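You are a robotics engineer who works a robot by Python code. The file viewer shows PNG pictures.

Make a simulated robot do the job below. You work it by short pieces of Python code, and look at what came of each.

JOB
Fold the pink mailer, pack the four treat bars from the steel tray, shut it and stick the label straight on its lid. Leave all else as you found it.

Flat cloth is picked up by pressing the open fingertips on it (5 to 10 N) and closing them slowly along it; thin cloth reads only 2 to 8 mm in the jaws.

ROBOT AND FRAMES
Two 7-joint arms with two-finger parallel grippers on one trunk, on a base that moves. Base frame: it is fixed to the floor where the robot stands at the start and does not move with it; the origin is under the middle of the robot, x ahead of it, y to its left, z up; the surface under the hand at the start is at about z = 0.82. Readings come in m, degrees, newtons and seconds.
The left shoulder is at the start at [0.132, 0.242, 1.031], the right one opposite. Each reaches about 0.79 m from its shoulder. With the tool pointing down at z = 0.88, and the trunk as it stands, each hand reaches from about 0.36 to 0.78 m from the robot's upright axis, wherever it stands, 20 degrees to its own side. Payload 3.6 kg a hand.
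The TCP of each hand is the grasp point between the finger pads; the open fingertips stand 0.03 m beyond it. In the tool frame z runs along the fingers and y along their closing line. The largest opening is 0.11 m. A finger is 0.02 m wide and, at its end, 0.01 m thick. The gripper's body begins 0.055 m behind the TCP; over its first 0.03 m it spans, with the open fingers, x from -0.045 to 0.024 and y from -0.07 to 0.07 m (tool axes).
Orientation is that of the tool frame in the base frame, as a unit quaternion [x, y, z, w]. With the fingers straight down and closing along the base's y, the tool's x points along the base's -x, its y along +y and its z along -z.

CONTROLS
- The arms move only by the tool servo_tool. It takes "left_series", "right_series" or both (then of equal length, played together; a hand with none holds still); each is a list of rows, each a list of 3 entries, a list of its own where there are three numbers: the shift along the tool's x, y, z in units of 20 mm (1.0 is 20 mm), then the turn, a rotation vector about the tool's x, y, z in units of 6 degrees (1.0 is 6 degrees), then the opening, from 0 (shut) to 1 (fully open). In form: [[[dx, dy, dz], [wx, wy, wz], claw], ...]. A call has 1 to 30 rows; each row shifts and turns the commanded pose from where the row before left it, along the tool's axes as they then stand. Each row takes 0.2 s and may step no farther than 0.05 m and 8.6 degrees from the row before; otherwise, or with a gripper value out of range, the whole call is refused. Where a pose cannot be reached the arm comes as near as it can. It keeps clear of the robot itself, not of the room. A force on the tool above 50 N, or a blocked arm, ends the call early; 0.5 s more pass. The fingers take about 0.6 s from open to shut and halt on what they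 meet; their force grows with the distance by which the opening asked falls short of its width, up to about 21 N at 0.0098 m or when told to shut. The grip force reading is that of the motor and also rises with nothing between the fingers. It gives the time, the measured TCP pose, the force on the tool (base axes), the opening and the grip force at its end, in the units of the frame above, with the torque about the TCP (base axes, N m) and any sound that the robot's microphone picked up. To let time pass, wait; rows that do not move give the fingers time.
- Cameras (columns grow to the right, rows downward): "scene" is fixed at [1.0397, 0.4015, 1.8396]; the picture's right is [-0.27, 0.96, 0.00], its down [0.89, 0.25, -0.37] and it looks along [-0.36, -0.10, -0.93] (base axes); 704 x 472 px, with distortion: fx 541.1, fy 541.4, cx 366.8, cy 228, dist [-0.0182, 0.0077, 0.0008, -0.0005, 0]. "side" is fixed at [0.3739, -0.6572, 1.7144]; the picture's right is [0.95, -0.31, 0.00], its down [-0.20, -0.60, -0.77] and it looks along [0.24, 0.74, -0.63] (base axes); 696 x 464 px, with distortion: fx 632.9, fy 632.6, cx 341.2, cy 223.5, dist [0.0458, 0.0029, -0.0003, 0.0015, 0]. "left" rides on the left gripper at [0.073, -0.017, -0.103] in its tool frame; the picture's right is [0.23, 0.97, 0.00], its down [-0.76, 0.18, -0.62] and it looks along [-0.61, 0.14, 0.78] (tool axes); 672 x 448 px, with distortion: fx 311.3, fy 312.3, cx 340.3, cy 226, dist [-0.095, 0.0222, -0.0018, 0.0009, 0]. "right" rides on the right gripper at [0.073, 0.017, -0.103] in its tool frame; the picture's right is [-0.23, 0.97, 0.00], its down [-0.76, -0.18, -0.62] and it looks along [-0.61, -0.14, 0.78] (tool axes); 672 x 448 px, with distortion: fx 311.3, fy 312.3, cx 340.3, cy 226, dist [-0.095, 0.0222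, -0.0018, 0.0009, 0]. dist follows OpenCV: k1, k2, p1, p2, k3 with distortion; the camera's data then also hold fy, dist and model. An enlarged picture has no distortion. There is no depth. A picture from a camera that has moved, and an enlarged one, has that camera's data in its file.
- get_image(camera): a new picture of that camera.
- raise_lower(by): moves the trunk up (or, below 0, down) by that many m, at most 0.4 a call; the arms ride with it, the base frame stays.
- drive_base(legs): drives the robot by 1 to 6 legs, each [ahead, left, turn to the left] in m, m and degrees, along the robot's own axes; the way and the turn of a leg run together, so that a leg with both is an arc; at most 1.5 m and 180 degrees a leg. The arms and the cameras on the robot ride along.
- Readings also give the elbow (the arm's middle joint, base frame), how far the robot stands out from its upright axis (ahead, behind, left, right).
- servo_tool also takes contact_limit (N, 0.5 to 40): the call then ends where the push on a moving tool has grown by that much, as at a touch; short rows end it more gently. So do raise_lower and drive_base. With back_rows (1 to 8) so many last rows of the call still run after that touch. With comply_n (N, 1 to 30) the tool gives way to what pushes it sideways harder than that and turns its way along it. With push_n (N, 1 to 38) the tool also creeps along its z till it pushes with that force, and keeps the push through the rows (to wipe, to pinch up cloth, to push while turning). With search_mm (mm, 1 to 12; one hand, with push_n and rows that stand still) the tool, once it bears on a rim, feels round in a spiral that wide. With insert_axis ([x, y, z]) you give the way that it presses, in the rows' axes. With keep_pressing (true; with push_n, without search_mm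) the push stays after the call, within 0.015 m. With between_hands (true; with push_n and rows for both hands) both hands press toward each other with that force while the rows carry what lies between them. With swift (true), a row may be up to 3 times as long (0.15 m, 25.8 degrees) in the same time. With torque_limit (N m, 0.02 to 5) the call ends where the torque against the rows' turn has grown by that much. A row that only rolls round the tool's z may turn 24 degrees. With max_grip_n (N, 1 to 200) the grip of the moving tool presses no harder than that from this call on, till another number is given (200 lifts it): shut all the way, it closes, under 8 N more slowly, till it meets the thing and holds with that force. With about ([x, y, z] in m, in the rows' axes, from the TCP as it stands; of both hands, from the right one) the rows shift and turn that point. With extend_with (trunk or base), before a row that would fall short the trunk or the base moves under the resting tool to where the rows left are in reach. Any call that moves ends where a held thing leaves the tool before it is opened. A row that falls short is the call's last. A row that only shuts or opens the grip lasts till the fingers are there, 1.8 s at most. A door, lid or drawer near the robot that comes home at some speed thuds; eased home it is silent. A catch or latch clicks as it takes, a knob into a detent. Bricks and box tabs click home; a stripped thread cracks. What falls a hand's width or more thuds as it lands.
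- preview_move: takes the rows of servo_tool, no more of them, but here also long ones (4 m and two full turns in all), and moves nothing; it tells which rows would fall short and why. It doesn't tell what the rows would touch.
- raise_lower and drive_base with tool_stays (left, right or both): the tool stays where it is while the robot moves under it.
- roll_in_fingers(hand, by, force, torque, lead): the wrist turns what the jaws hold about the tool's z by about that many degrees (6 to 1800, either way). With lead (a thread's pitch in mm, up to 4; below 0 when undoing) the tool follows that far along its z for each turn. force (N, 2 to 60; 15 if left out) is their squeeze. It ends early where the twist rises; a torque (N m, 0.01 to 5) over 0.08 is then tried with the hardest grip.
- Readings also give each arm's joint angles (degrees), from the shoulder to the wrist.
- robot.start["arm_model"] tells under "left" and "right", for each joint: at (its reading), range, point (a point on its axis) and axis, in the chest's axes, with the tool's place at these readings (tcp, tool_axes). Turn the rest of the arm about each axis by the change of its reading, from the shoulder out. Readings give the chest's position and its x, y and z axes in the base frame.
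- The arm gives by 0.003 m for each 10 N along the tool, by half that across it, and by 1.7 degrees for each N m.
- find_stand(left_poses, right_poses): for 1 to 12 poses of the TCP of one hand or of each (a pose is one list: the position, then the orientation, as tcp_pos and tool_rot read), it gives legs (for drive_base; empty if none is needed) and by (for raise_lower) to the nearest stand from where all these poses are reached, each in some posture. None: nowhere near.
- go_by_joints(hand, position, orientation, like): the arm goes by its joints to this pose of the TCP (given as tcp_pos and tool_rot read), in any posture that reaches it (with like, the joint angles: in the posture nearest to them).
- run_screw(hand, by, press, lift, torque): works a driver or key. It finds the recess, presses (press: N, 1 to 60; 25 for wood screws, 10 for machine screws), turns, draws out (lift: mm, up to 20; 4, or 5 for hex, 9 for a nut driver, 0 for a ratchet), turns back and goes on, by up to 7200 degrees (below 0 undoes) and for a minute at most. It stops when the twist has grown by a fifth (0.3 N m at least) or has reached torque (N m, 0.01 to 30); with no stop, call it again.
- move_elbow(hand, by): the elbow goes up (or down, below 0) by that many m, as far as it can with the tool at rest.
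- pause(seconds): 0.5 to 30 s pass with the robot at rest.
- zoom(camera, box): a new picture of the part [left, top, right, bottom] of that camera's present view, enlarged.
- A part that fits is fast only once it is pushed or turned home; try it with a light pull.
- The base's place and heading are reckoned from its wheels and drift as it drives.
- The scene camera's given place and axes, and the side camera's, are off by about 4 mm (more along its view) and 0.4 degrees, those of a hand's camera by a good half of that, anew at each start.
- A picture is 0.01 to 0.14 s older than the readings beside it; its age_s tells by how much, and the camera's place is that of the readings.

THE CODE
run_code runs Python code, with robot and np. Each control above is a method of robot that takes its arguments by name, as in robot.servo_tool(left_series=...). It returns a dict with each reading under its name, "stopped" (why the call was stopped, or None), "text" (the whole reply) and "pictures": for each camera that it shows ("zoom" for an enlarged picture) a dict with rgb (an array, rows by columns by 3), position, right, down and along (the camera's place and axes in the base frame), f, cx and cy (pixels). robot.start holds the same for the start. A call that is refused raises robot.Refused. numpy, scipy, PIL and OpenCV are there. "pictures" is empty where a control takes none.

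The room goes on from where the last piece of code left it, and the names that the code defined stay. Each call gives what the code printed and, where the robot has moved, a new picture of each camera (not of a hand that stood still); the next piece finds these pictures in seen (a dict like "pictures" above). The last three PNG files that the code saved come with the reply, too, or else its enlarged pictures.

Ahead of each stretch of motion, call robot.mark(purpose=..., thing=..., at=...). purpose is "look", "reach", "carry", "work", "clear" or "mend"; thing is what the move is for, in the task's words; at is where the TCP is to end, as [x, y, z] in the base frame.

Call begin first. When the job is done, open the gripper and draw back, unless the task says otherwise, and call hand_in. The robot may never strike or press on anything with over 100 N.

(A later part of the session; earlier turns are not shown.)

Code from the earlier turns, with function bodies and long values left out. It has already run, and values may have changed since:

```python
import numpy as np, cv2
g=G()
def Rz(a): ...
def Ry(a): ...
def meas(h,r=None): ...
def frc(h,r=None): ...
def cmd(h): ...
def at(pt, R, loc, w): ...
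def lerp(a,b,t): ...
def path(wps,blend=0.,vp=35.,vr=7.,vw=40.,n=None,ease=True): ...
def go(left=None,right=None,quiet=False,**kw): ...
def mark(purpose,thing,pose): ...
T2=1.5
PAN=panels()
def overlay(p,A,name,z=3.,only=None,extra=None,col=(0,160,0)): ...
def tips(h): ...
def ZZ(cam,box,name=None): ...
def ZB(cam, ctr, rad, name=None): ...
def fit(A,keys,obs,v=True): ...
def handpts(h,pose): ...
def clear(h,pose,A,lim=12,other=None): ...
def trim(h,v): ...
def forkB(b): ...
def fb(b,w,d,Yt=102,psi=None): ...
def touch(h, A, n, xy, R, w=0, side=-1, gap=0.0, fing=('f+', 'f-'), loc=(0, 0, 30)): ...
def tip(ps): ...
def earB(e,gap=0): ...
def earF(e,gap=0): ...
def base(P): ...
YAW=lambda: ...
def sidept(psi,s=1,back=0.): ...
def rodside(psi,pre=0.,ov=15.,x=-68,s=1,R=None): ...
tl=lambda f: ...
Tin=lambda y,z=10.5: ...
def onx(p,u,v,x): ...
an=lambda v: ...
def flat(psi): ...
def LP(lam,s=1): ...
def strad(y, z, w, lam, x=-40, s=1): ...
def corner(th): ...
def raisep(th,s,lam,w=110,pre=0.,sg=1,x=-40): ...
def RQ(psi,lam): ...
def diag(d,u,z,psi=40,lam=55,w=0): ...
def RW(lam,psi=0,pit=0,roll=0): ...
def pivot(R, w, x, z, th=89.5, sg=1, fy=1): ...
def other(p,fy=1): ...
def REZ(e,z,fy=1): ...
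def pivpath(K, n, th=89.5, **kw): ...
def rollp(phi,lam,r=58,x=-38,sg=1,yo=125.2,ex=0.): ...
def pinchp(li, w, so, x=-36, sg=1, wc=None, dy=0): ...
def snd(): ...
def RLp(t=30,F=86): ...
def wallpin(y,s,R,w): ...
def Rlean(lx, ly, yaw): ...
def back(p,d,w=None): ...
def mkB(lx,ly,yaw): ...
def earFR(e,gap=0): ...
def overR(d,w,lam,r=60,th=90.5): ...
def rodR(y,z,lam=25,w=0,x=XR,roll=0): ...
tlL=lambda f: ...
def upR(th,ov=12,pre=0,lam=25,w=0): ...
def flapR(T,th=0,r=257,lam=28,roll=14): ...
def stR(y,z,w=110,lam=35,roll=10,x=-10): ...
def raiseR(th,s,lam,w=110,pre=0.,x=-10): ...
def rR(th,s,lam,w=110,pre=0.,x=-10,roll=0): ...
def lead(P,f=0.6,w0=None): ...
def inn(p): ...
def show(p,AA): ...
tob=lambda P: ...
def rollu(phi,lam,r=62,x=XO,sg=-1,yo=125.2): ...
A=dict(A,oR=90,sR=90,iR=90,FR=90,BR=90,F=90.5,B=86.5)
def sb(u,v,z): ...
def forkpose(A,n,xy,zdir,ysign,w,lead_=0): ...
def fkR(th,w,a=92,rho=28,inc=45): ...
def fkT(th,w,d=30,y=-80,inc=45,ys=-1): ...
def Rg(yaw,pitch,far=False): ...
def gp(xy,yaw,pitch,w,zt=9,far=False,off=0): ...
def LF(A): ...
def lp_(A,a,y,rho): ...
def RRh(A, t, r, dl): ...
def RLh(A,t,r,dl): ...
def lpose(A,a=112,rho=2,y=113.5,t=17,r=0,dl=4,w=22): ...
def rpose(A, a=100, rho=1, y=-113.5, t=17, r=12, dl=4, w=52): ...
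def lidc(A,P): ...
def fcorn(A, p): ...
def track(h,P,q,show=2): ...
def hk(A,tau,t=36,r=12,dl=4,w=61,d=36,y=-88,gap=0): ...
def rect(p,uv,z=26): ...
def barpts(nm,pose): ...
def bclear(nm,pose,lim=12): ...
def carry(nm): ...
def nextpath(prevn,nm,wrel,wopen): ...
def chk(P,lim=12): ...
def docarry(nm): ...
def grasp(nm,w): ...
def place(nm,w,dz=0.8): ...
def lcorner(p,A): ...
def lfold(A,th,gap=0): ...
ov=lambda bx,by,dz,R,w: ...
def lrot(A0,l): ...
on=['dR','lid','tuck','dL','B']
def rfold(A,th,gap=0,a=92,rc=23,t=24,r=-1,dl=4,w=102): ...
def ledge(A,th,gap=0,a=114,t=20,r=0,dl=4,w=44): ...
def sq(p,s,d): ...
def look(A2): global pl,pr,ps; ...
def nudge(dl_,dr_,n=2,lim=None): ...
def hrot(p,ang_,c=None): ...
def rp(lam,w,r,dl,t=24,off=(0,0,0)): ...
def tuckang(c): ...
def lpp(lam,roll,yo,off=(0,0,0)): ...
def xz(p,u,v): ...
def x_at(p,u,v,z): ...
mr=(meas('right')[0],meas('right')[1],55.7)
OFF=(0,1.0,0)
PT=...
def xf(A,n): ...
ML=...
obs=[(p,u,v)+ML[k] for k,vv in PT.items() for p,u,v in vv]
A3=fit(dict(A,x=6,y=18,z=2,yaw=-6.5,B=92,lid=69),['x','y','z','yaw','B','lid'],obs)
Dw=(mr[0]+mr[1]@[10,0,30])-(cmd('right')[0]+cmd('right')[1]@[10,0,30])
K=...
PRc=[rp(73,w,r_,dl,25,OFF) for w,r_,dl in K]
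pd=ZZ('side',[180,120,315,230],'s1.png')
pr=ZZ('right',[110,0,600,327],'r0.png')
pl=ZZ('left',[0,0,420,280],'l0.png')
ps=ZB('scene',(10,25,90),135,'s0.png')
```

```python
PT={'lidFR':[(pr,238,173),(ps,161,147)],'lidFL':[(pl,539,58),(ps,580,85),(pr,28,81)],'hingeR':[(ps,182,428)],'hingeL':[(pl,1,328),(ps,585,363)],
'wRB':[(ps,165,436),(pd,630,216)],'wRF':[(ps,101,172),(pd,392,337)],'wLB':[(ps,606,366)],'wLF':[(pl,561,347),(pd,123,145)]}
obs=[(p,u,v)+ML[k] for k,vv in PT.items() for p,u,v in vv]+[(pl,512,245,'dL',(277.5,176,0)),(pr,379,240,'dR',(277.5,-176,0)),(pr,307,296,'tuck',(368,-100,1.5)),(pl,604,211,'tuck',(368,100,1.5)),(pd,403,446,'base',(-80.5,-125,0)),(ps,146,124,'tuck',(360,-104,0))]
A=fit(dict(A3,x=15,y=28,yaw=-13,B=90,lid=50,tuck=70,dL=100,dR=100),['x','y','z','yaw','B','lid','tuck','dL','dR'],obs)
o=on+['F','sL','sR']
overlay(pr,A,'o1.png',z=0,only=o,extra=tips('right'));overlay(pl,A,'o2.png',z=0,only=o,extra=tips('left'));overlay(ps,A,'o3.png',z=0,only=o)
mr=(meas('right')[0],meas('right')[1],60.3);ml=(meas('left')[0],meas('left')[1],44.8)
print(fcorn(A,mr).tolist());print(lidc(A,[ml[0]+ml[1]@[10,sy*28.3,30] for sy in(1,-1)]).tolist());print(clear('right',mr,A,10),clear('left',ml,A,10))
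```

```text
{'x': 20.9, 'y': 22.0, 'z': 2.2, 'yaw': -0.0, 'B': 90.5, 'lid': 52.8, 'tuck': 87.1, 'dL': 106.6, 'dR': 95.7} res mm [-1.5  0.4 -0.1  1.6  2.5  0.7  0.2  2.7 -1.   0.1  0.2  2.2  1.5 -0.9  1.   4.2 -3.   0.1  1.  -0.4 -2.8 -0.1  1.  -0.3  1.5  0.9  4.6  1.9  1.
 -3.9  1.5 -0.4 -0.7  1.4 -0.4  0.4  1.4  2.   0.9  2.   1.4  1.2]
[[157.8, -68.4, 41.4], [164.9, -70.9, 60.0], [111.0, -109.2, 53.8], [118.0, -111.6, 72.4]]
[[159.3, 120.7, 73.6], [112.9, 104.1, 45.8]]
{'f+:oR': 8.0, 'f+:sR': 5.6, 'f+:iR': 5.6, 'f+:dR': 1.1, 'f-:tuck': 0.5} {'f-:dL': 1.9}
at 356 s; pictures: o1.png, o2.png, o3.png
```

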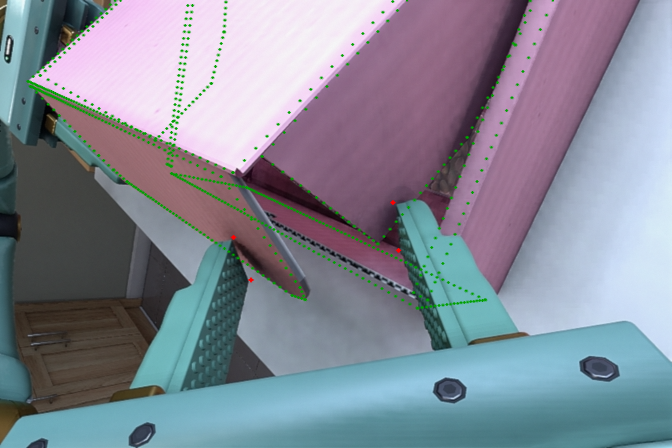

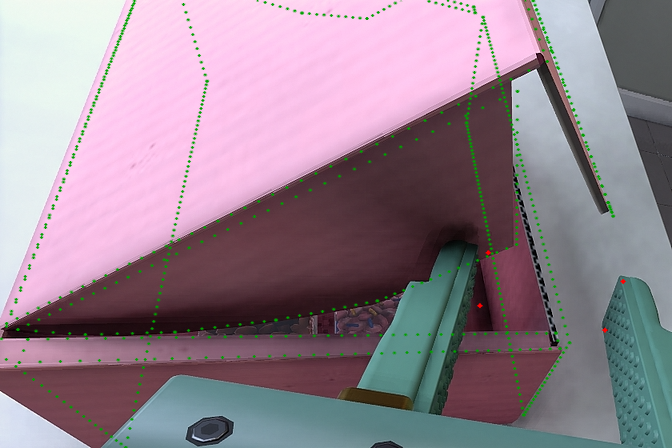

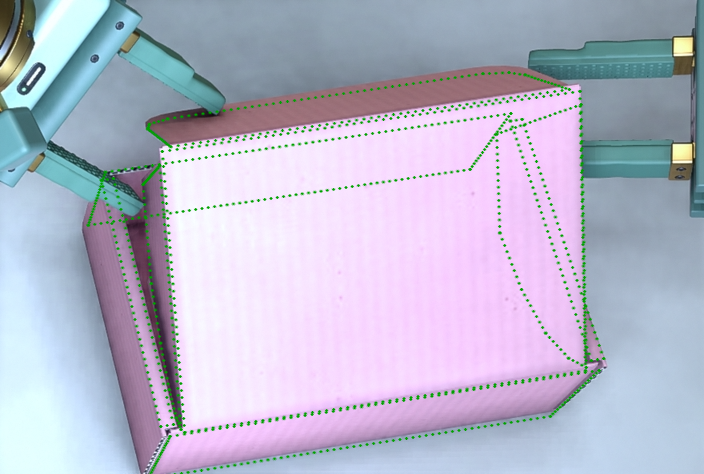

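```python
def rq(A,w,r,dl=-15,t=24,a=92,gap=0,s_=7,off=(0,0,0)):
    R=RRh(A,t,r,dl);s=-1 if (LF(A)[1][:,0]@R[:,1])>0 else 1
    return at(lp_(A,a+off[0],-113-gap+off[1],-1+off[2]),R,(10-s_,s*(w/2+1.5),30),w)
def lq(A,t=35,a=88,gap=0,xc=0,w=0,r=0,off=(0,0,0)):
    z=np.array([0,-np.cos(np.radians(t)),np.sin(np.radians(t))]);x=np.array([0,-np.sin(np.radians(t)),-np.cos(np.radians(t))])
    R=LF(A)[1]@Ry(-r)@np.array([x,np.cross(z,x),z]).T
    return at(lp_(A,a+off[0],113+gap+off[1],-1+off[2]),R,(xc,0,30),w)
An=dict(A,lid=47,tuck=65,dL=89,dR=89)
for w,r_ in((104,10),(90,13),(75,15),(62,17),(58,18)):
    c=fcorn(An,rq(An,w+3,r_));print(w,r_,c.tolist(),tuckang(c[1]))
R1=rq(An,106,10,gap=8);L1=lq(An,gap=9)
cr=cmd('right');cl=cmd('left')
m=lerp(cr,R1,0.25);m=(m[0]+[-10,-10,4],m[1],88)
PR=path([cr,(cr[0]+[-8,-12,4],cr[1],72),m,R1],blend=8,vp=14,vr=7)
m=lerp(cl,L1,0.5);m=(m[0]+[0,20,0],m[1],10)
PL=path([cl,(cl[0]+[0,22,4],cl[1],36),m,L1],blend=10,n=len(PR))
for p,q_ in zip(PL,PR): print(tip(p),clear('left',p,dict(A,dL=89,tuck=68),8),clear('left',p,An,8),'|',clear('right',q_,dict(A,dR=89,tuck=68),6),clear('right',q_,An,6))
ql=track('left',PL,np.array(g.last['left_joint angles']),show=0);qr=track('right',PR,np.array(g.last['right_joint angles']),show=0)
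for dl in(-15,-20):
    print('dl',dl);S_=np.linspace(0,1,10)
    PP=[rq(dict(A,lid=47+13*s),104-46*s,10+8*s,dl) for s in S_]+[rq(dict(A,lid=l),58,18-max(0,l-66)*0.8,dl) for l in np.linspace(62,78,9)]
    track('right',PP,qr,show=6)
    for i,l in((-5,70),(-3,74),(-2,76),(-1,78)): print(l,{k:v for k,v in clear('right',PP[i],dict(A,lid=l,dR=89,tuck=108),12).items() if k[3:] not in('lid','tuck','dR')})
track('left',[lq(dict(A,lid=l)) for l in np.linspace(47,85,10)],ql,show=3)
for l in(78,82,84,86): print(l,clear('left',lq(dict(A,lid=l)),dict(A,lid=l,dL=89,tuck=95),8))
```

```text
104 10 [[192.2, -72.5, 20.8], [188.7, -77.6, 39.8], [93.2, -111.2, -7.7], [89.7, -116.3, 11.4]] (50.3, 53.0)
90 13 [[179.0, -78.6, 21.6], [174.5, -83.7, 40.4], [93.6, -111.2, -7.6], [89.1, -116.3, 11.2]] (64.6, 45.4)
75 15 [[165.3, -84.4, 19.5], [160.1, -89.4, 38.2], [93.8, -111.2, -7.5], [88.6, -116.2, 11.1]] (82.7, 38.7)
62 17 [[153.5, -89.3, 17.2], [147.6, -94.2, 35.7], [94.0, -111.3, -7.5], [88.2, -116.2, 11.0]] (102.1, 36.2)
58 18 [[149.8, -90.8, 16.8], [143.6, -95.7, 35.1], [94.2, -111.3, -7.4], [88.0, -116.2, 10.9]] (108.4, 36.5)
[-42. 156. 106.] {'f-:dL': 7.7} {'f-:dL': 7.5} | {'f+:dR': 2.4, 'f-:tuck': -1.5} {'f+:dR': 2.4, 'f-:tuck': -1.5}
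[-26. 159. 112.] {} {} | {} {'f-:tuck': -1.3}
[-10. 159. 117.] {} {} | {} {'f-:tuck': 0.2}
[  5. 156. 123.] {} {} | {} {'f-:tuck': 3.7}
[ 21. 150. 130.] {} {} | {} {}
[ 31. 146. 135.] {} {'f+:lid': 6.1, 'f+:dL': 6.1, 'f-:lid': 6.2, 'f-:dL': 6.2} | {} {}
[ 36. 144. 137.] {} {'f+:lid': 7.3, 'f+:dL': 7.3, 'f-:lid': 7.3, 'f-:dL': 7.3} | {} {}
  worst 0.0 maxstep 7.7 margin 38.9 min elbowZ 167 end [ 98.  57. -69.  81. -69. 112. -67.] [-142.  433.  180.]
  worst 0.0 maxstep 13.7 margin 12.2 min elbowZ 214 end [110.  52. -84. 120. -69.  38. -12.] [-209. -521.  214.]
dl -15
  worst 0.0 maxstep 5.5 margin 14.5 min elbowZ 173 end [ 100.   56.  -92.  129. -104.   12.   -5.] [-230. -535.  173.]
      [111.  51. -84. 120. -70.  37. -10.] [-203. -517.  216.]
      [105.  54. -85. 124. -75.  28. -19.] [-216. -527.  193.]
      [ 99.  56. -86. 126. -80.  18. -27.] [-227. -533.  173.]
      [ 100.   56.  -92.  129. -104.   12.   -5.] [-230. -535.  173.]
70 {}
74 {'f+:sR': 11.8, 'f+:iR': 11.8, 'f-:F': 10.9}
76 {'f+:oR': 9.9, 'f+:sR': 8.7, 'f+:iR': 8.7, 'f-:F': 7.3, 'f-:sR': 12.0, 'f-:iR': 12.0}
78 {'f+:oR': 7.0, 'f+:sR': 5.6, 'f+:iR': 5.6, 'f-:F': 3.7, 'f-:oR': 10.5, 'f-:sR': 8.6, 'f-:iR': 8.6}
dl -20
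  worst 0.0 maxstep 5.9 margin 14.7 min elbowZ 183 end [ 103.   55.  -93.  129. -102.   18.   -9.] [-225. -533.  185.]
      [112.  49. -84. 117. -68.  44. -16.] [-197. -511.  222.]
      [107.  52. -85. 122. -73.  35. -24.] [-210. -523.  200.]
      [102.  55. -86. 125. -80.  25. -30.] [-222. -531.  183.]
      [ 103.   55.  -93.  129. -102.   18.   -9.] [-225. -533.  185.]
70 {}
74 {'f-:F': 9.2}
76 {'f+:oR': 10.2, 'f+:sR': 9.0, 'f+:iR': 9.0, 'f-:F': 5.5, 'f-:sR': 11.3, 'f-:iR': 11.3}
78 {'f+:oR': 7.3, 'f+:sR': 5.9, 'f+:iR': 5.9, 'f-:F': 2.0, 'f-:oR': 10.5, 'f-:sR': 8.1, 'f-:iR': 8.1}
  worst 0.0 maxstep 4.1 margin 34.7 min elbowZ 172 end [ 87.  71. -63. 109. -71.  77. -75.] [-211.  482.  172.]
      [ 98.  56. -69.  82. -69. 111. -66.] [-139.  430.  179.]
      [ 95.  61. -67.  92. -69. 100. -68.] [-163.  451.  176.]
      [ 92.  67. -65. 101. -70.  89. -71.] [-187.  468.  173.]
      [ 87.  71. -63. 109. -71.  77. -75.] [-211.  482.  172.]
78 {'f+:lid': 0.3, 'f+:dL': 0.3, 'f-:lid': 0.3, 'f-:sL': 7.1, 'f-:iL': 7.3, 'f-:dL': 0.3}
82 {'f+:lid': 0.3, 'f+:oL': 5.6, 'f+:sL': 3.3, 'f+:iL': 3.7, 'f+:dL': 0.3, 'f-:lid': 0.3, 'f-:oL': 4.2, 'f-:sL': 1.7, 'f-:iL': 2.2, 'f-:dL': 0.3}
84 {'f+:lid': 0.3, 'f+:oL': 2.9, 'f+:sL': 0.2, 'f+:iL': 0.9, 'f+:dL': 0.3, 'f-:lid': 0.3, 'f-:oL': 2.1, 'f-:sL': -1.0, 'f-:iL': 0.3, 'f-:dL': 0.3}
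86 {'f+:lid': 0.3, 'f+:oL': 0.5, 'f+:sL': -1.2, 'f+:iL': -0.6, 'f+:dL': 0.3, 'f-:lid': 0.3, 'f-:oL': -0.2, 'f-:sL': -1.5, 'f-:iL': -1.3, 'f-:dL': 0.3}
at 356 s; pictures: none, as the robot has not moved
```

```python
An=dict(A,lid=48,tuck=65,dL=89,dR=89)
R1=rq(An,104,10,dl=-20,t=25,gap=8);L1=lq(An,gap=9)
m=lerp(cr,R1,0.25);m=(m[0]+[-10,-10,4],m[1],88)
PR=path([cr,(cr[0]+[-8,-12,4],cr[1],72),m,R1],blend=8,vp=13,vr=6.5)
m=lerp(cl,L1,0.5);m=(m[0]+[0,20,0],m[1],10)
PL=path([cl,(cl[0]+[0,22,4],cl[1],36),m,L1],blend=10,n=len(PR))
mark('mend','lid of the mailer',R1);go(left=PL,right=PR)
pr=ZZ('right',[110,20,640,373],'r0.png');pl=ZZ('left',[60,0,540,320],'l0.png');ps=ZB('scene',(10,25,90),135,'s0.png')
```

```text
left tcp [ 45.1 169.3 149.5] err [-1.3  0.7  0.6] rot err [ 0.1 -0.1  0.2] F,T [0.5 0.2 0.5] [ 0.02 -0.01  0.01] w 0.0003 16.4 q [97.7, 57.1, -69.3, 82.5, -69.2, 110.7, -67.2] elb [-144.  436.  183.]
right tcp [ -20.3 -107.8  169.7] err [-0.2  0.1 -0.2] rot err [0.1 0.3 0.1] F,T [ 0.3 -0.   0.2] [-0.    0.01  0.01] w 0.1034 0.1 q [111.5, 50.7, -84.1, 118.8, -70.2, 43.4, -14.9] elb [-204. -515.  225.]
t 358.4 stopped None chest [-399.  -31.  214.] ["left joints allow a turn about the tool's z of: [100.0, -250.0]", "right joints allow a turn about the tool's z of: [270.0, -160.0]"]
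at 358 s; pictures: scene, right, left, side, r0.png, l0.png, s0.png
```

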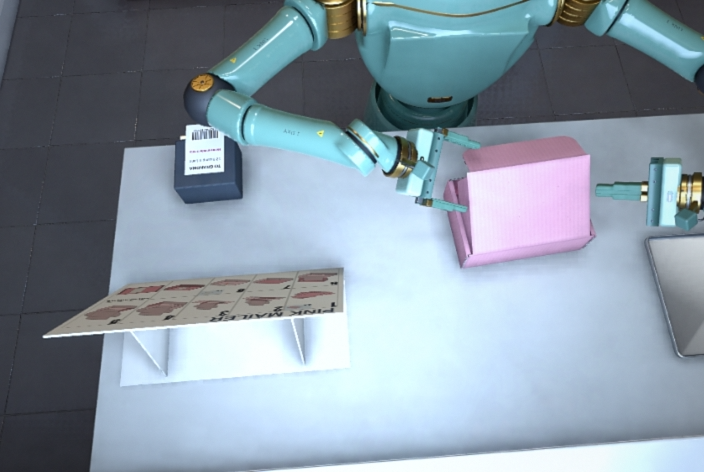

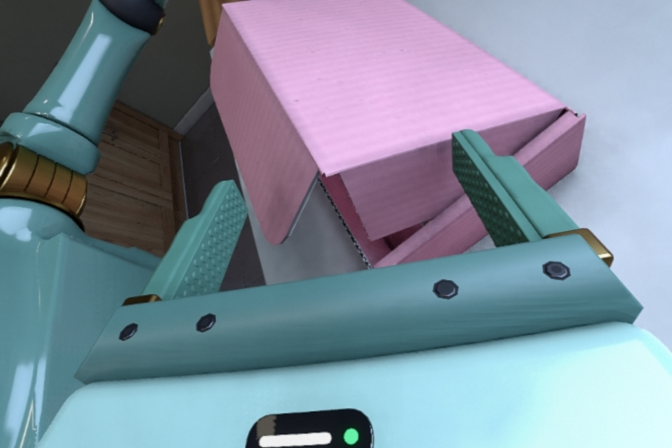

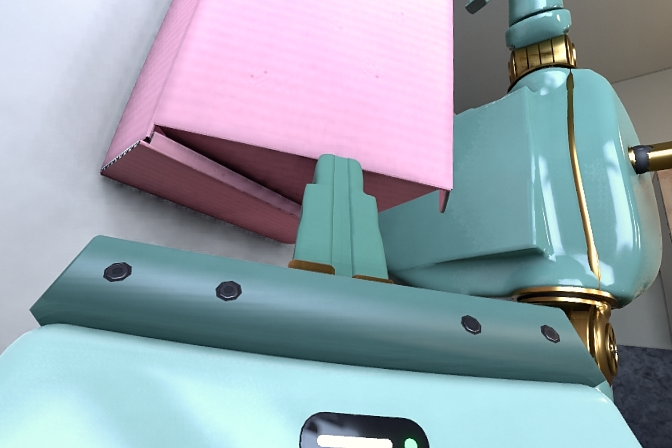

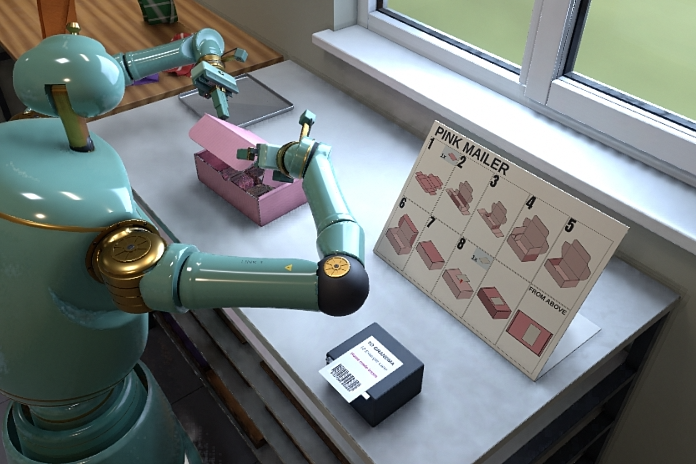

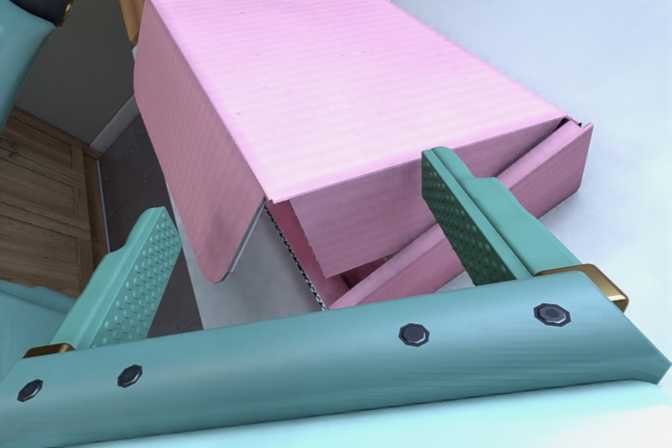

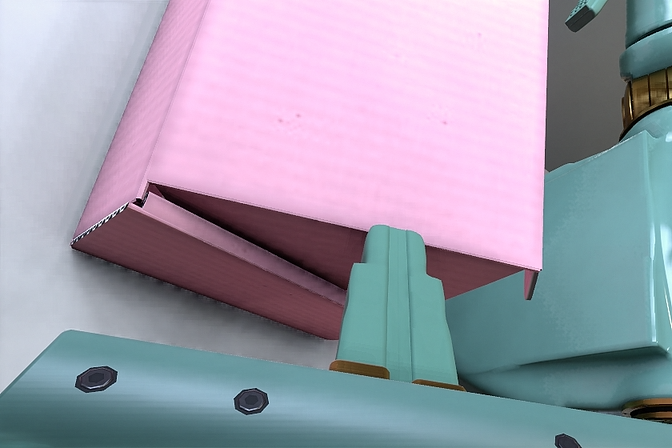

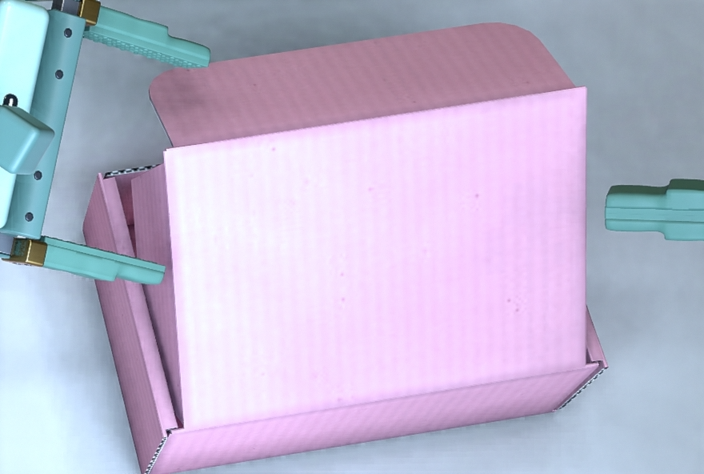

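```python
PT={'lidFR':[(pr,273,201),(ps,166,150)],'lidFL':[(pl,541,270),(ps,585,87)],'hingeR':[(ps,184,428),(pr,567,116)],'hingeL':[(pl,149,183),(ps,586,363)],
'wRB':[(ps,166,436),(pr,593,123)],'wRF':[(ps,101,173)],'wLB':[(ps,607,366),(pl,131,204)],'bRB':[(pr,577,192)]}
obs=[(p,u,v)+ML[k] for k,vv in PT.items() for p,u,v in vv]+[(pr,327,277,'dR',(277.5,-176,0)),(pr,220,281,'tuck',(368,-100,1.5)),(pl,529,298,'tuck',(362,103,1.5)),(ps,485,23,'tuck',(372.5,90,0)),(pl,72,246,'base',(80.5,125,0))]
A=fit(dict(A,lid=50,tuck=66,dL=89,dR=89),['x','y','z','yaw','B','lid','tuck','dR'],obs)
overlay(pr,A,'o1.png',z=0,only=o,extra=tips('right'));overlay(pl,A,'o2.png',z=0,only=o,extra=tips('left'));overlay(ps,A,'o3.png',z=0,only=o,extra=np.vstack([tips('left'),tips('right')]))
mr=(meas('right')[0],meas('right')[1],103.4);ml=(meas('left')[0],meas('left')[1],0)
print(fcorn(A,mr).tolist());print(lidc(A,[ml[0]+ml[1]@[sx*10,0,30] for sx in(1,-1)]).tolist())
```

```text
{'x': 22.7, 'y': 22.6, 'z': 1.9, 'yaw': 0.2, 'B': 92.3, 'lid': 49.2, 'tuck': 64.9, 'dR': 89.5} res mm [-1.9  1.5 -1.1  0.9  1.5  1.3 -0.2  1.4  0.   2.1 -0.9 -1.2  2.9 -0.8  1.   3.2 -2.   2.3  0.1  1.  -2.   1.5  2.3  2.1  2.2  1.9  1.2 -0.3 -1.3
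  0.8 -2.7  1.9 -0.9  0.3  3.1  2.6  0.9  1.5]
[[189.7, -82.3, 13.5], [187.3, -89.0, 32.2], [93.1, -118.9, -12.0], [90.7, -125.6, 6.7]]
[[88.1, 116.3, -14.3], [89.0, 127.8, 2.1]]
at 358 s; pictures: o1.png, o2.png, o3.png
```

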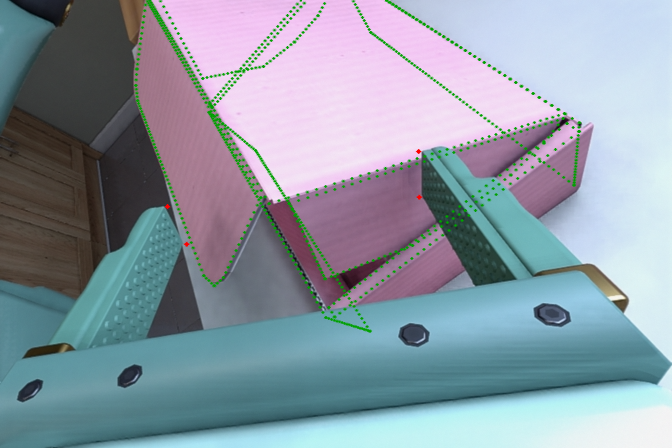

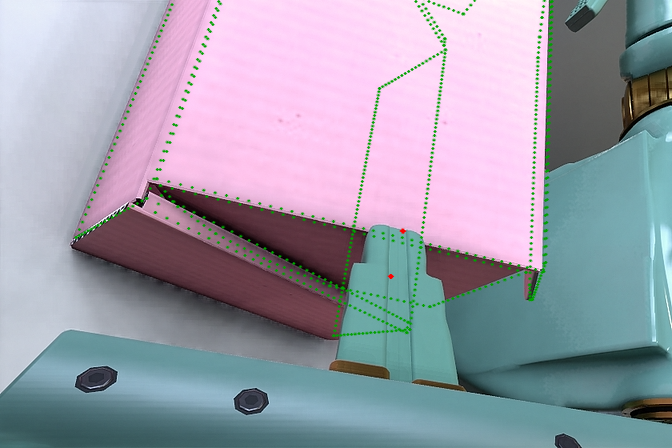

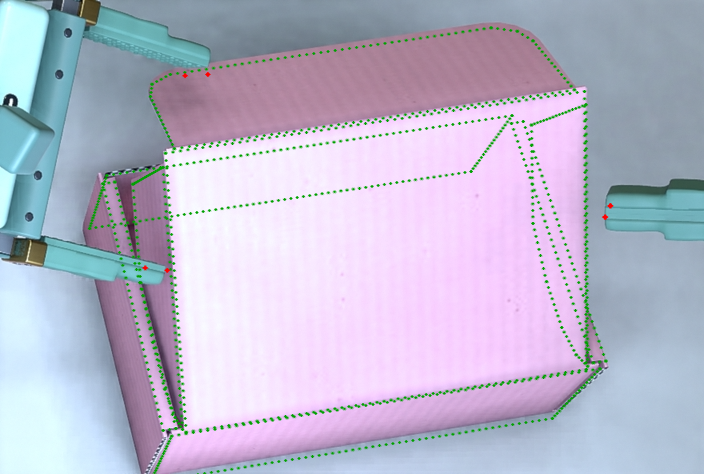

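```python
A['dL']=89;A['dR']=89
trim('left',(-1.3,0.7,0.6));trim('right',(-0.2,0.1,-0.2))
RQ=dict(dl=-20,t=25,s_=8)
oR=np.array([-0.9,5.3,1.0]);oL=np.array([0,-4.6,1.6])
R0=rq(A,100,11,**RQ);L0=lq(A)
PR=path([cmd('right'),rq(A,102,11,gap=2,**RQ)],n=2,ease=False)+[rq(A,100,11,off=oR*s,**RQ) for s in(0,0.35,0.7,1,1,1,1)]
PL=path([cmd('left'),lq(A,gap=2)],n=2,ease=False)+[lq(A,off=oL*s) for s in(0,0.35,0.7,1,1,1,1)]
PR=[(p[0],p[1],100) for p in PR]
mark('work','lid of the mailer',R0);go(left=PL,right=PR,contact_limit=26)
def rep(A2):
    for h in('left','right'): print(h,'force in lid axes (u,y,n)',(frc(h)[0]@LF(A2)[1]).round(1))
    mr=(meas('right')[0],meas('right')[1],g.last['right_gripper_width']*1000);ml=meas('left')
    print('R',fcorn(A2,mr).tolist(),tuckang(fcorn(A2,mr)[1]));print('L',lidc(A2,[ml[0]+ml[1]@[sx*10,0,30] for sx in(1,-1)]).tolist())
rep(A)
pr=ZZ('right',[380,80,560,200],'r0.png');pl=ZZ('left',[250,100,430,220],'l0.png');ps=ZB('scene',(10,25,90),135,'s0.png')
```

```text
left tcp [ 42.9 158.2 144.8] err [2.2 2.5 0.4] rot err [ 0.4  0.1 -0.2] F,T [ 0.1 11.6  1.7] [ 0.17  0.01 -0.14] w 0.0003 16.3 q [96.8, 57.4, -68.5, 85.4, -69.3, 106.7, -66.1] elb [-146.  437.  182.]
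right tcp [-22.  -99.  162.1] err [ 1.1 -4.1  1. ] rot err [-0.6 -0.  -1.2] F,T [ -1.6 -10.3   2.6] [-0.26 -0.08 -0.53] w 0.1012 1.3 q [111.6, 50.4, -86.0, 121.3, -75.5, 38.5, -11.2] elb [-201. -516.  222.]
t 360.3 stopped None chest [-400.  -31.  214.] ["left joints allow a turn about the tool's z of: [110.0, -250.0]", "right joints allow a turn about the tool's z of: [280.0, -160.0]"]
left force in lid axes (u,y,n) [ 0.9 11.6 -1.4]
right force in lid axes (u,y,n) [  2.9 -10.3  -1. ]
R [[183.5, -73.3, 22.7], [179.8, -80.0, 41.2], [91.7, -110.7, -9.1], [88.0, -117.4, 9.4]] (59.4, 48.8)
L [[86.5, 105.3, -9.0], [86.5, 116.9, 7.3]]
at 360 s; pictures: scene, right, left, side, r0.png, l0.png, s0.png
```

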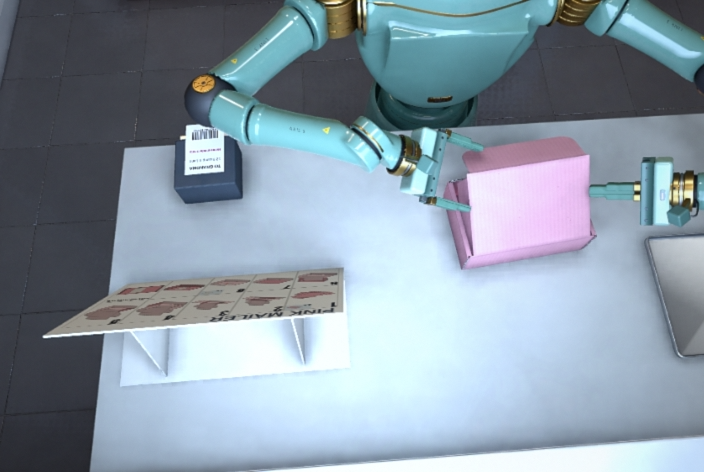

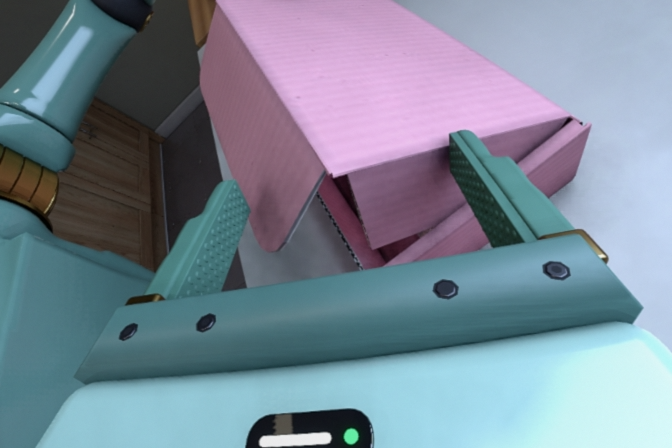

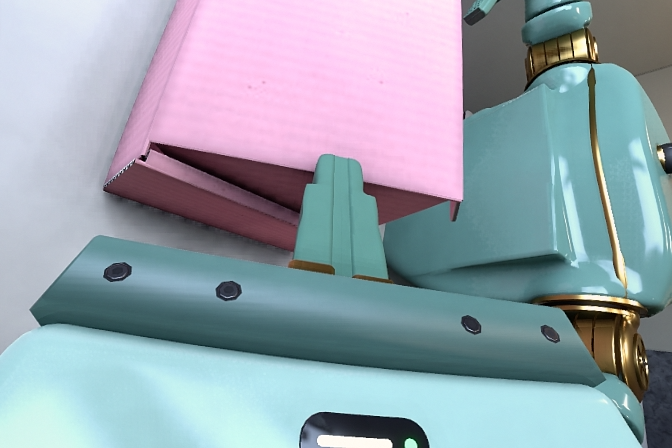

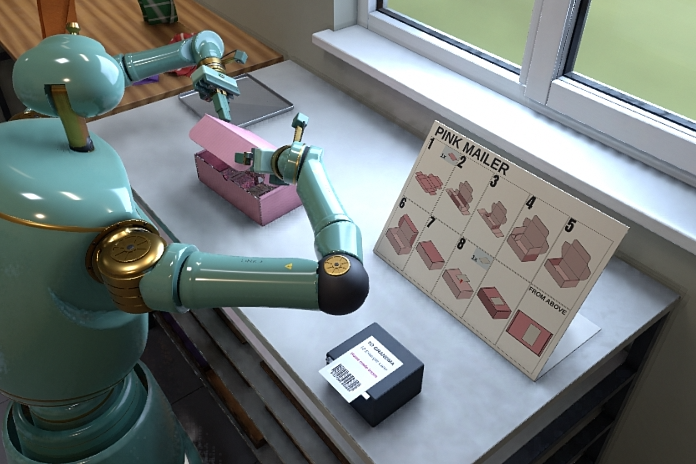

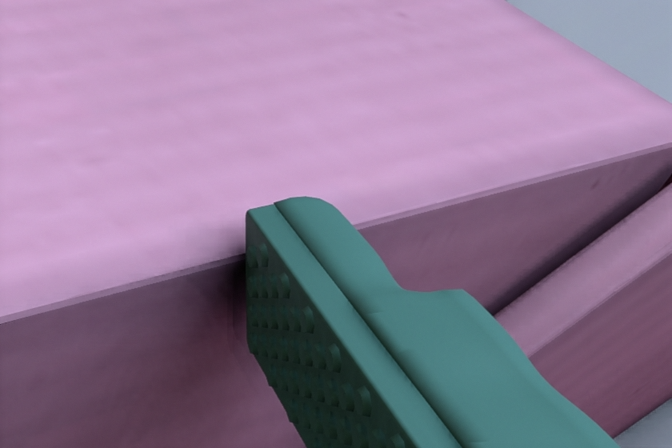

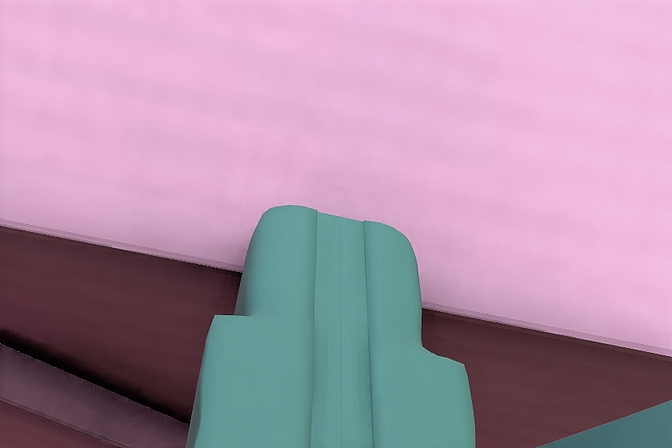

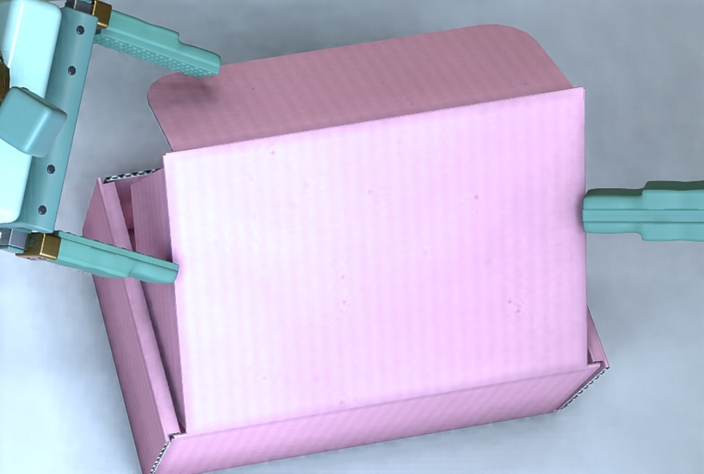

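```python
oR=np.array([-0.9,7.9,1.3]);oL=np.array([0,-6.8,2.2])
l0=A['lid'];N_=10;S_=np.arange(1,N_+1)/N_;LE=57.0
PR=[rq(A,100,11,off=oR,**RQ)]*2+[rq(dict(A,lid=l0+(LE-l0)*s),100-39*s,11+7*s,off=oR,**RQ) for s in S_]
PL=[lq(A,off=oL)]*2+[lq(dict(A,lid=l0+(LE-l0)*s),off=oL) for s in S_]
PR=PR[:2]+lead(PR[2:],0.3)
track('right',PR,np.array(g.last['right_joint angles']),show=0)
mark('work','tuck of the mailer lid',PR[-1]);go(left=PL+[PL[-1]]*2,right=PR+[PR[-1]]*2,contact_limit=22)
rep(dict(A,lid=LE))
pr=ZZ('right',[220,110,490,290],'r0.png');pl=ZZ('left',[380,130,530,230],'l0.png');pd=ZZ('side',[185,135,260,195],'s1.png')
```

```text
worst 0.0 maxstep 1.5 margin 21.4 min elbowZ 194 end [104.  52. -86. 123. -79.  29. -24.] [-211. -520.  194.]
left tcp [ 35.3 159.6 136.3] err [3.5 6.2 1. ] rot err [ 0.8 -0.   0.3] F,T [ 0.1 16.3  0.9] [ 0.26 -0.02 -0.1 ] w 0.0003 16.4 q [94.9, 60.7, -66.7, 91.8, -70.1, 100.0, -67.0] elb [-161.  449.  180.]
right tcp [ -16.4 -107.   134.5] err [ 0.2 -6.4 -0.4] rot err [-0.5  0.6 -1.5] F,T [  0.8 -16.1  -1. ] [-0.16  0.22 -0.68] w 0.0635 6.1 q [105.2, 53.1, -86.4, 123.6, -80.8, 29.3, -20.6] elb [-213. -522.  198.]
t 363.3 stopped None chest [-399.  -31.  214.] ["left joints allow a turn about the tool's z of: [100.0, -250.0]", "right joints allow a turn about the tool's z of: [320.0, -150.0]"]
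left force in lid axes (u,y,n) [ 0.3 16.3 -0.9]
right force in lid axes (u,y,n) [ -1.2 -16.1   0.5]
R [[148.5, -88.7, 19.5], [142.7, -95.3, 37.5], [91.5, -110.4, -6.8], [85.6, -117.0, 11.2]] (108.5, 39.1)
L [[85.1, 106.7, -9.3], [85.2, 118.3, 7.0]]
at 363 s; pictures: scene, right, left, side, r0.png, l0.png, s1.png
```

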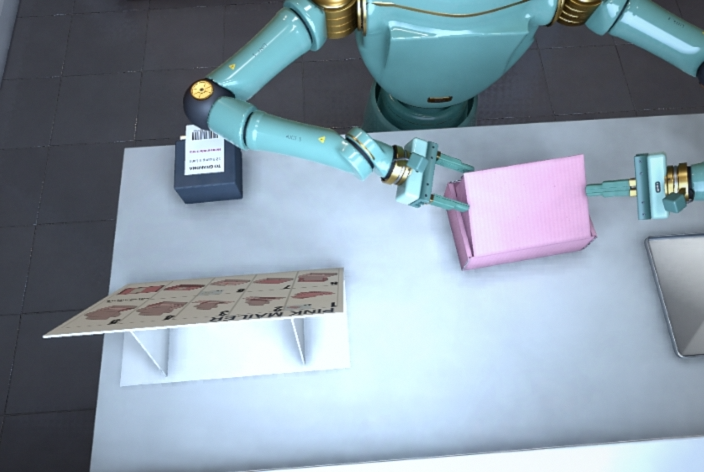

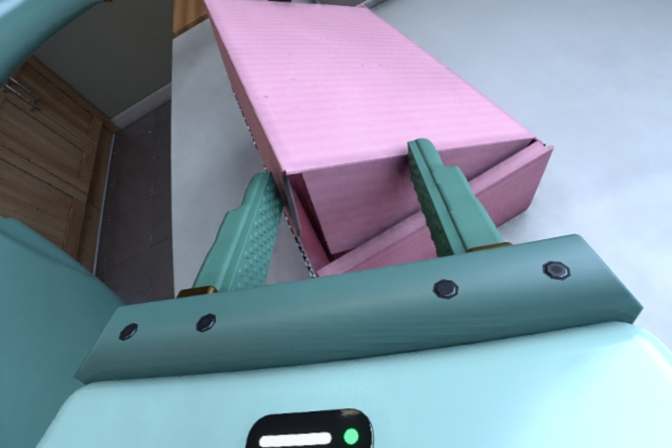

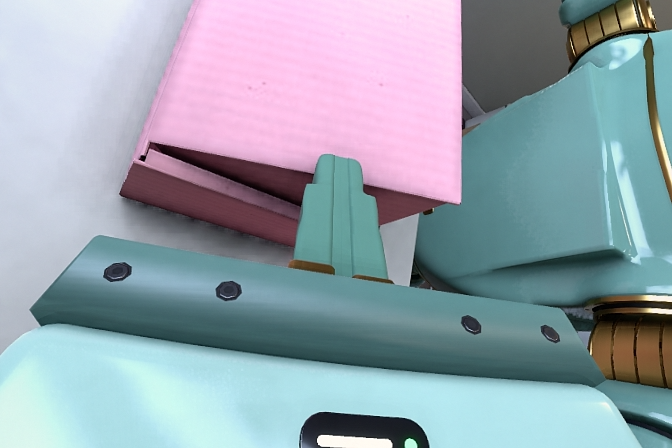

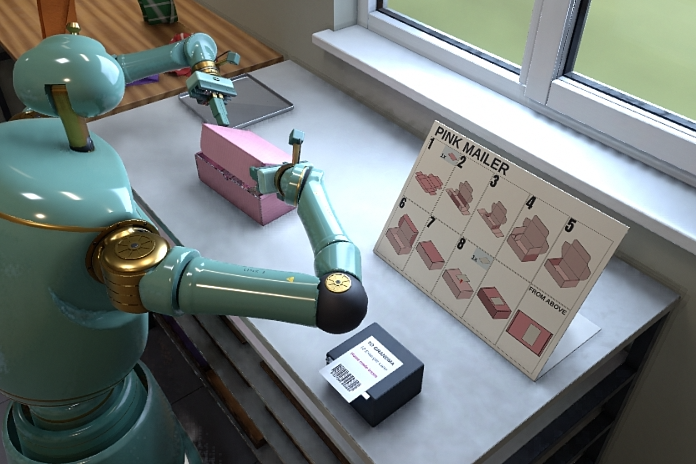

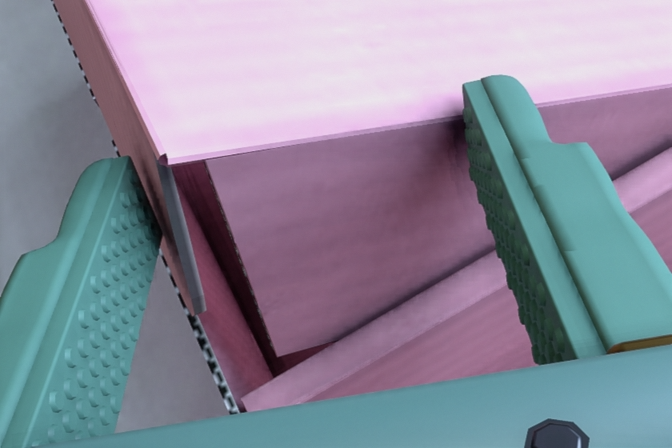

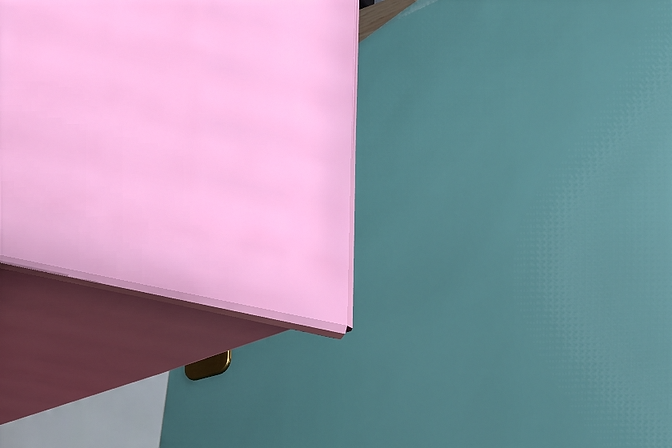

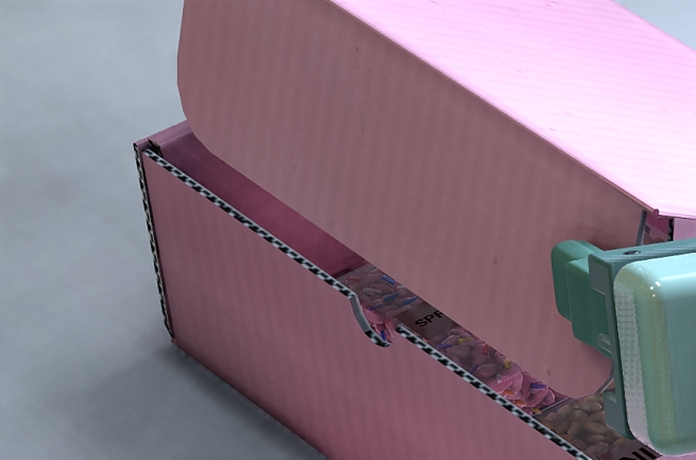

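```python
def gapm(L):
    res=[]
    for nm,p,wall_in,tipo in L:
        wi=np.mean([x_at(p,*q,78)[0] for q in wall_in]);to=np.mean([x_at(p,*q,78) for q in tipo],0)
        print(nm,'wall in',round(wi,1),'tip outer (proj)',to.round(2));res.append((to[0]-wi,to[1]))
    M=np.array([[1,-s] for _,s in res]);sol=np.linalg.lstsq(M,np.array([d for d,_ in res]),rcond=None)[0];print('gap dx, height dz',sol.round(1))
gapm([('right',pr,[(201,320),(238,408)],[(190,313)]),('side',pd,[(200,184),(340,284)],[(230,165),(350,251),(500,363)])])
pr2=ZZ('right',[270,200,345,260],'r0.png')
```

```text
right wall in -72.9 tip outer (proj) [-74.83   0.24]
side wall in -80.1 tip outer (proj) [-68.17  -0.76]
gap dx, height dz [ 1.3 13.9]
at 363 s; pictures: r0.png
```

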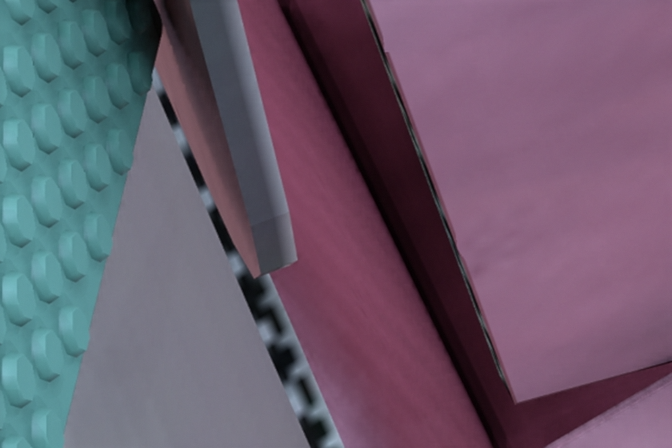

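```python
LS=[57.2,58,59.5,62,65,68,70,71]
PR=[rq(dict(A,lid=l),57.6,18-max(0,l-64)*0.6,off=oR,**RQ) for l in LS]
PL=[lq(dict(A,lid=l),off=oL) for l in LS]
track('right',PR,np.array(g.last['right_joint angles']),show=0)
mark('work','lid of the mailer',PR[-1]);go(left=PL+[PL[-1]]*2,right=PR+[PR[-1]]*2,contact_limit=9)
rep(dict(A,lid=71))
pr=ZZ('right',[200,90,530,310],'r0.png');pl=ZZ('left',[130,80,490,320],'l0.png');pd=ZZ('side',[180,120,315,230],'s1.png')
```

```text
worst 0.0 maxstep 5.0 margin 16.3 min elbowZ 187 end [103.  54. -92. 128. -98.  19. -13.] [-219. -527.  187.]
left tcp [ 22.3 158.  119.9] err [2.7 4.7 2.6] rot err [ 0.4 -0.4  0.2] F,T [ 3.7 14.1  5.2] [ 0.12  0.01 -0.01] w 0.0003 16.8 q [90.8, 66.4, -63.9, 102.0, -70.9, 87.9, -70.5] elb [-187.  468.  175.]
right tcp [ -25.1 -107.4  106.9] err [ 0.6 -7.2 -1. ] rot err [-0.5 -0.1 -1. ] F,T [ -1.7 -15.6  -0.6] [-0.18 -0.2  -0.38] w 0.0613 7.5 q [104.6, 55.1, -93.1, 128.8, -100.2, 18.3, -9.8] elb [-224. -534.  191.]
t 365.6 stopped None chest [-398.  -31.  212.] ["left joints allow a turn about the tool's z of: [100.0, -250.0]", "right joints allow a turn about the tool's z of: [250.0, -240.0]"]
left force in lid axes (u,y,n) [-2.1 14.1 -6.1]
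right force in lid axes (u,y,n) [  1.5 -15.6   1.1]
R [[146.3, -89.2, 15.7], [141.6, -96.0, 33.9], [90.2, -111.0, -6.8], [85.5, -117.8, 11.4]] (112.0, 36.0)
L [[85.9, 105.2, -10.1], [85.9, 116.7, 6.2]]
at 366 s; pictures: scene, right, left, side, r0.png, l0.png, s1.png
```

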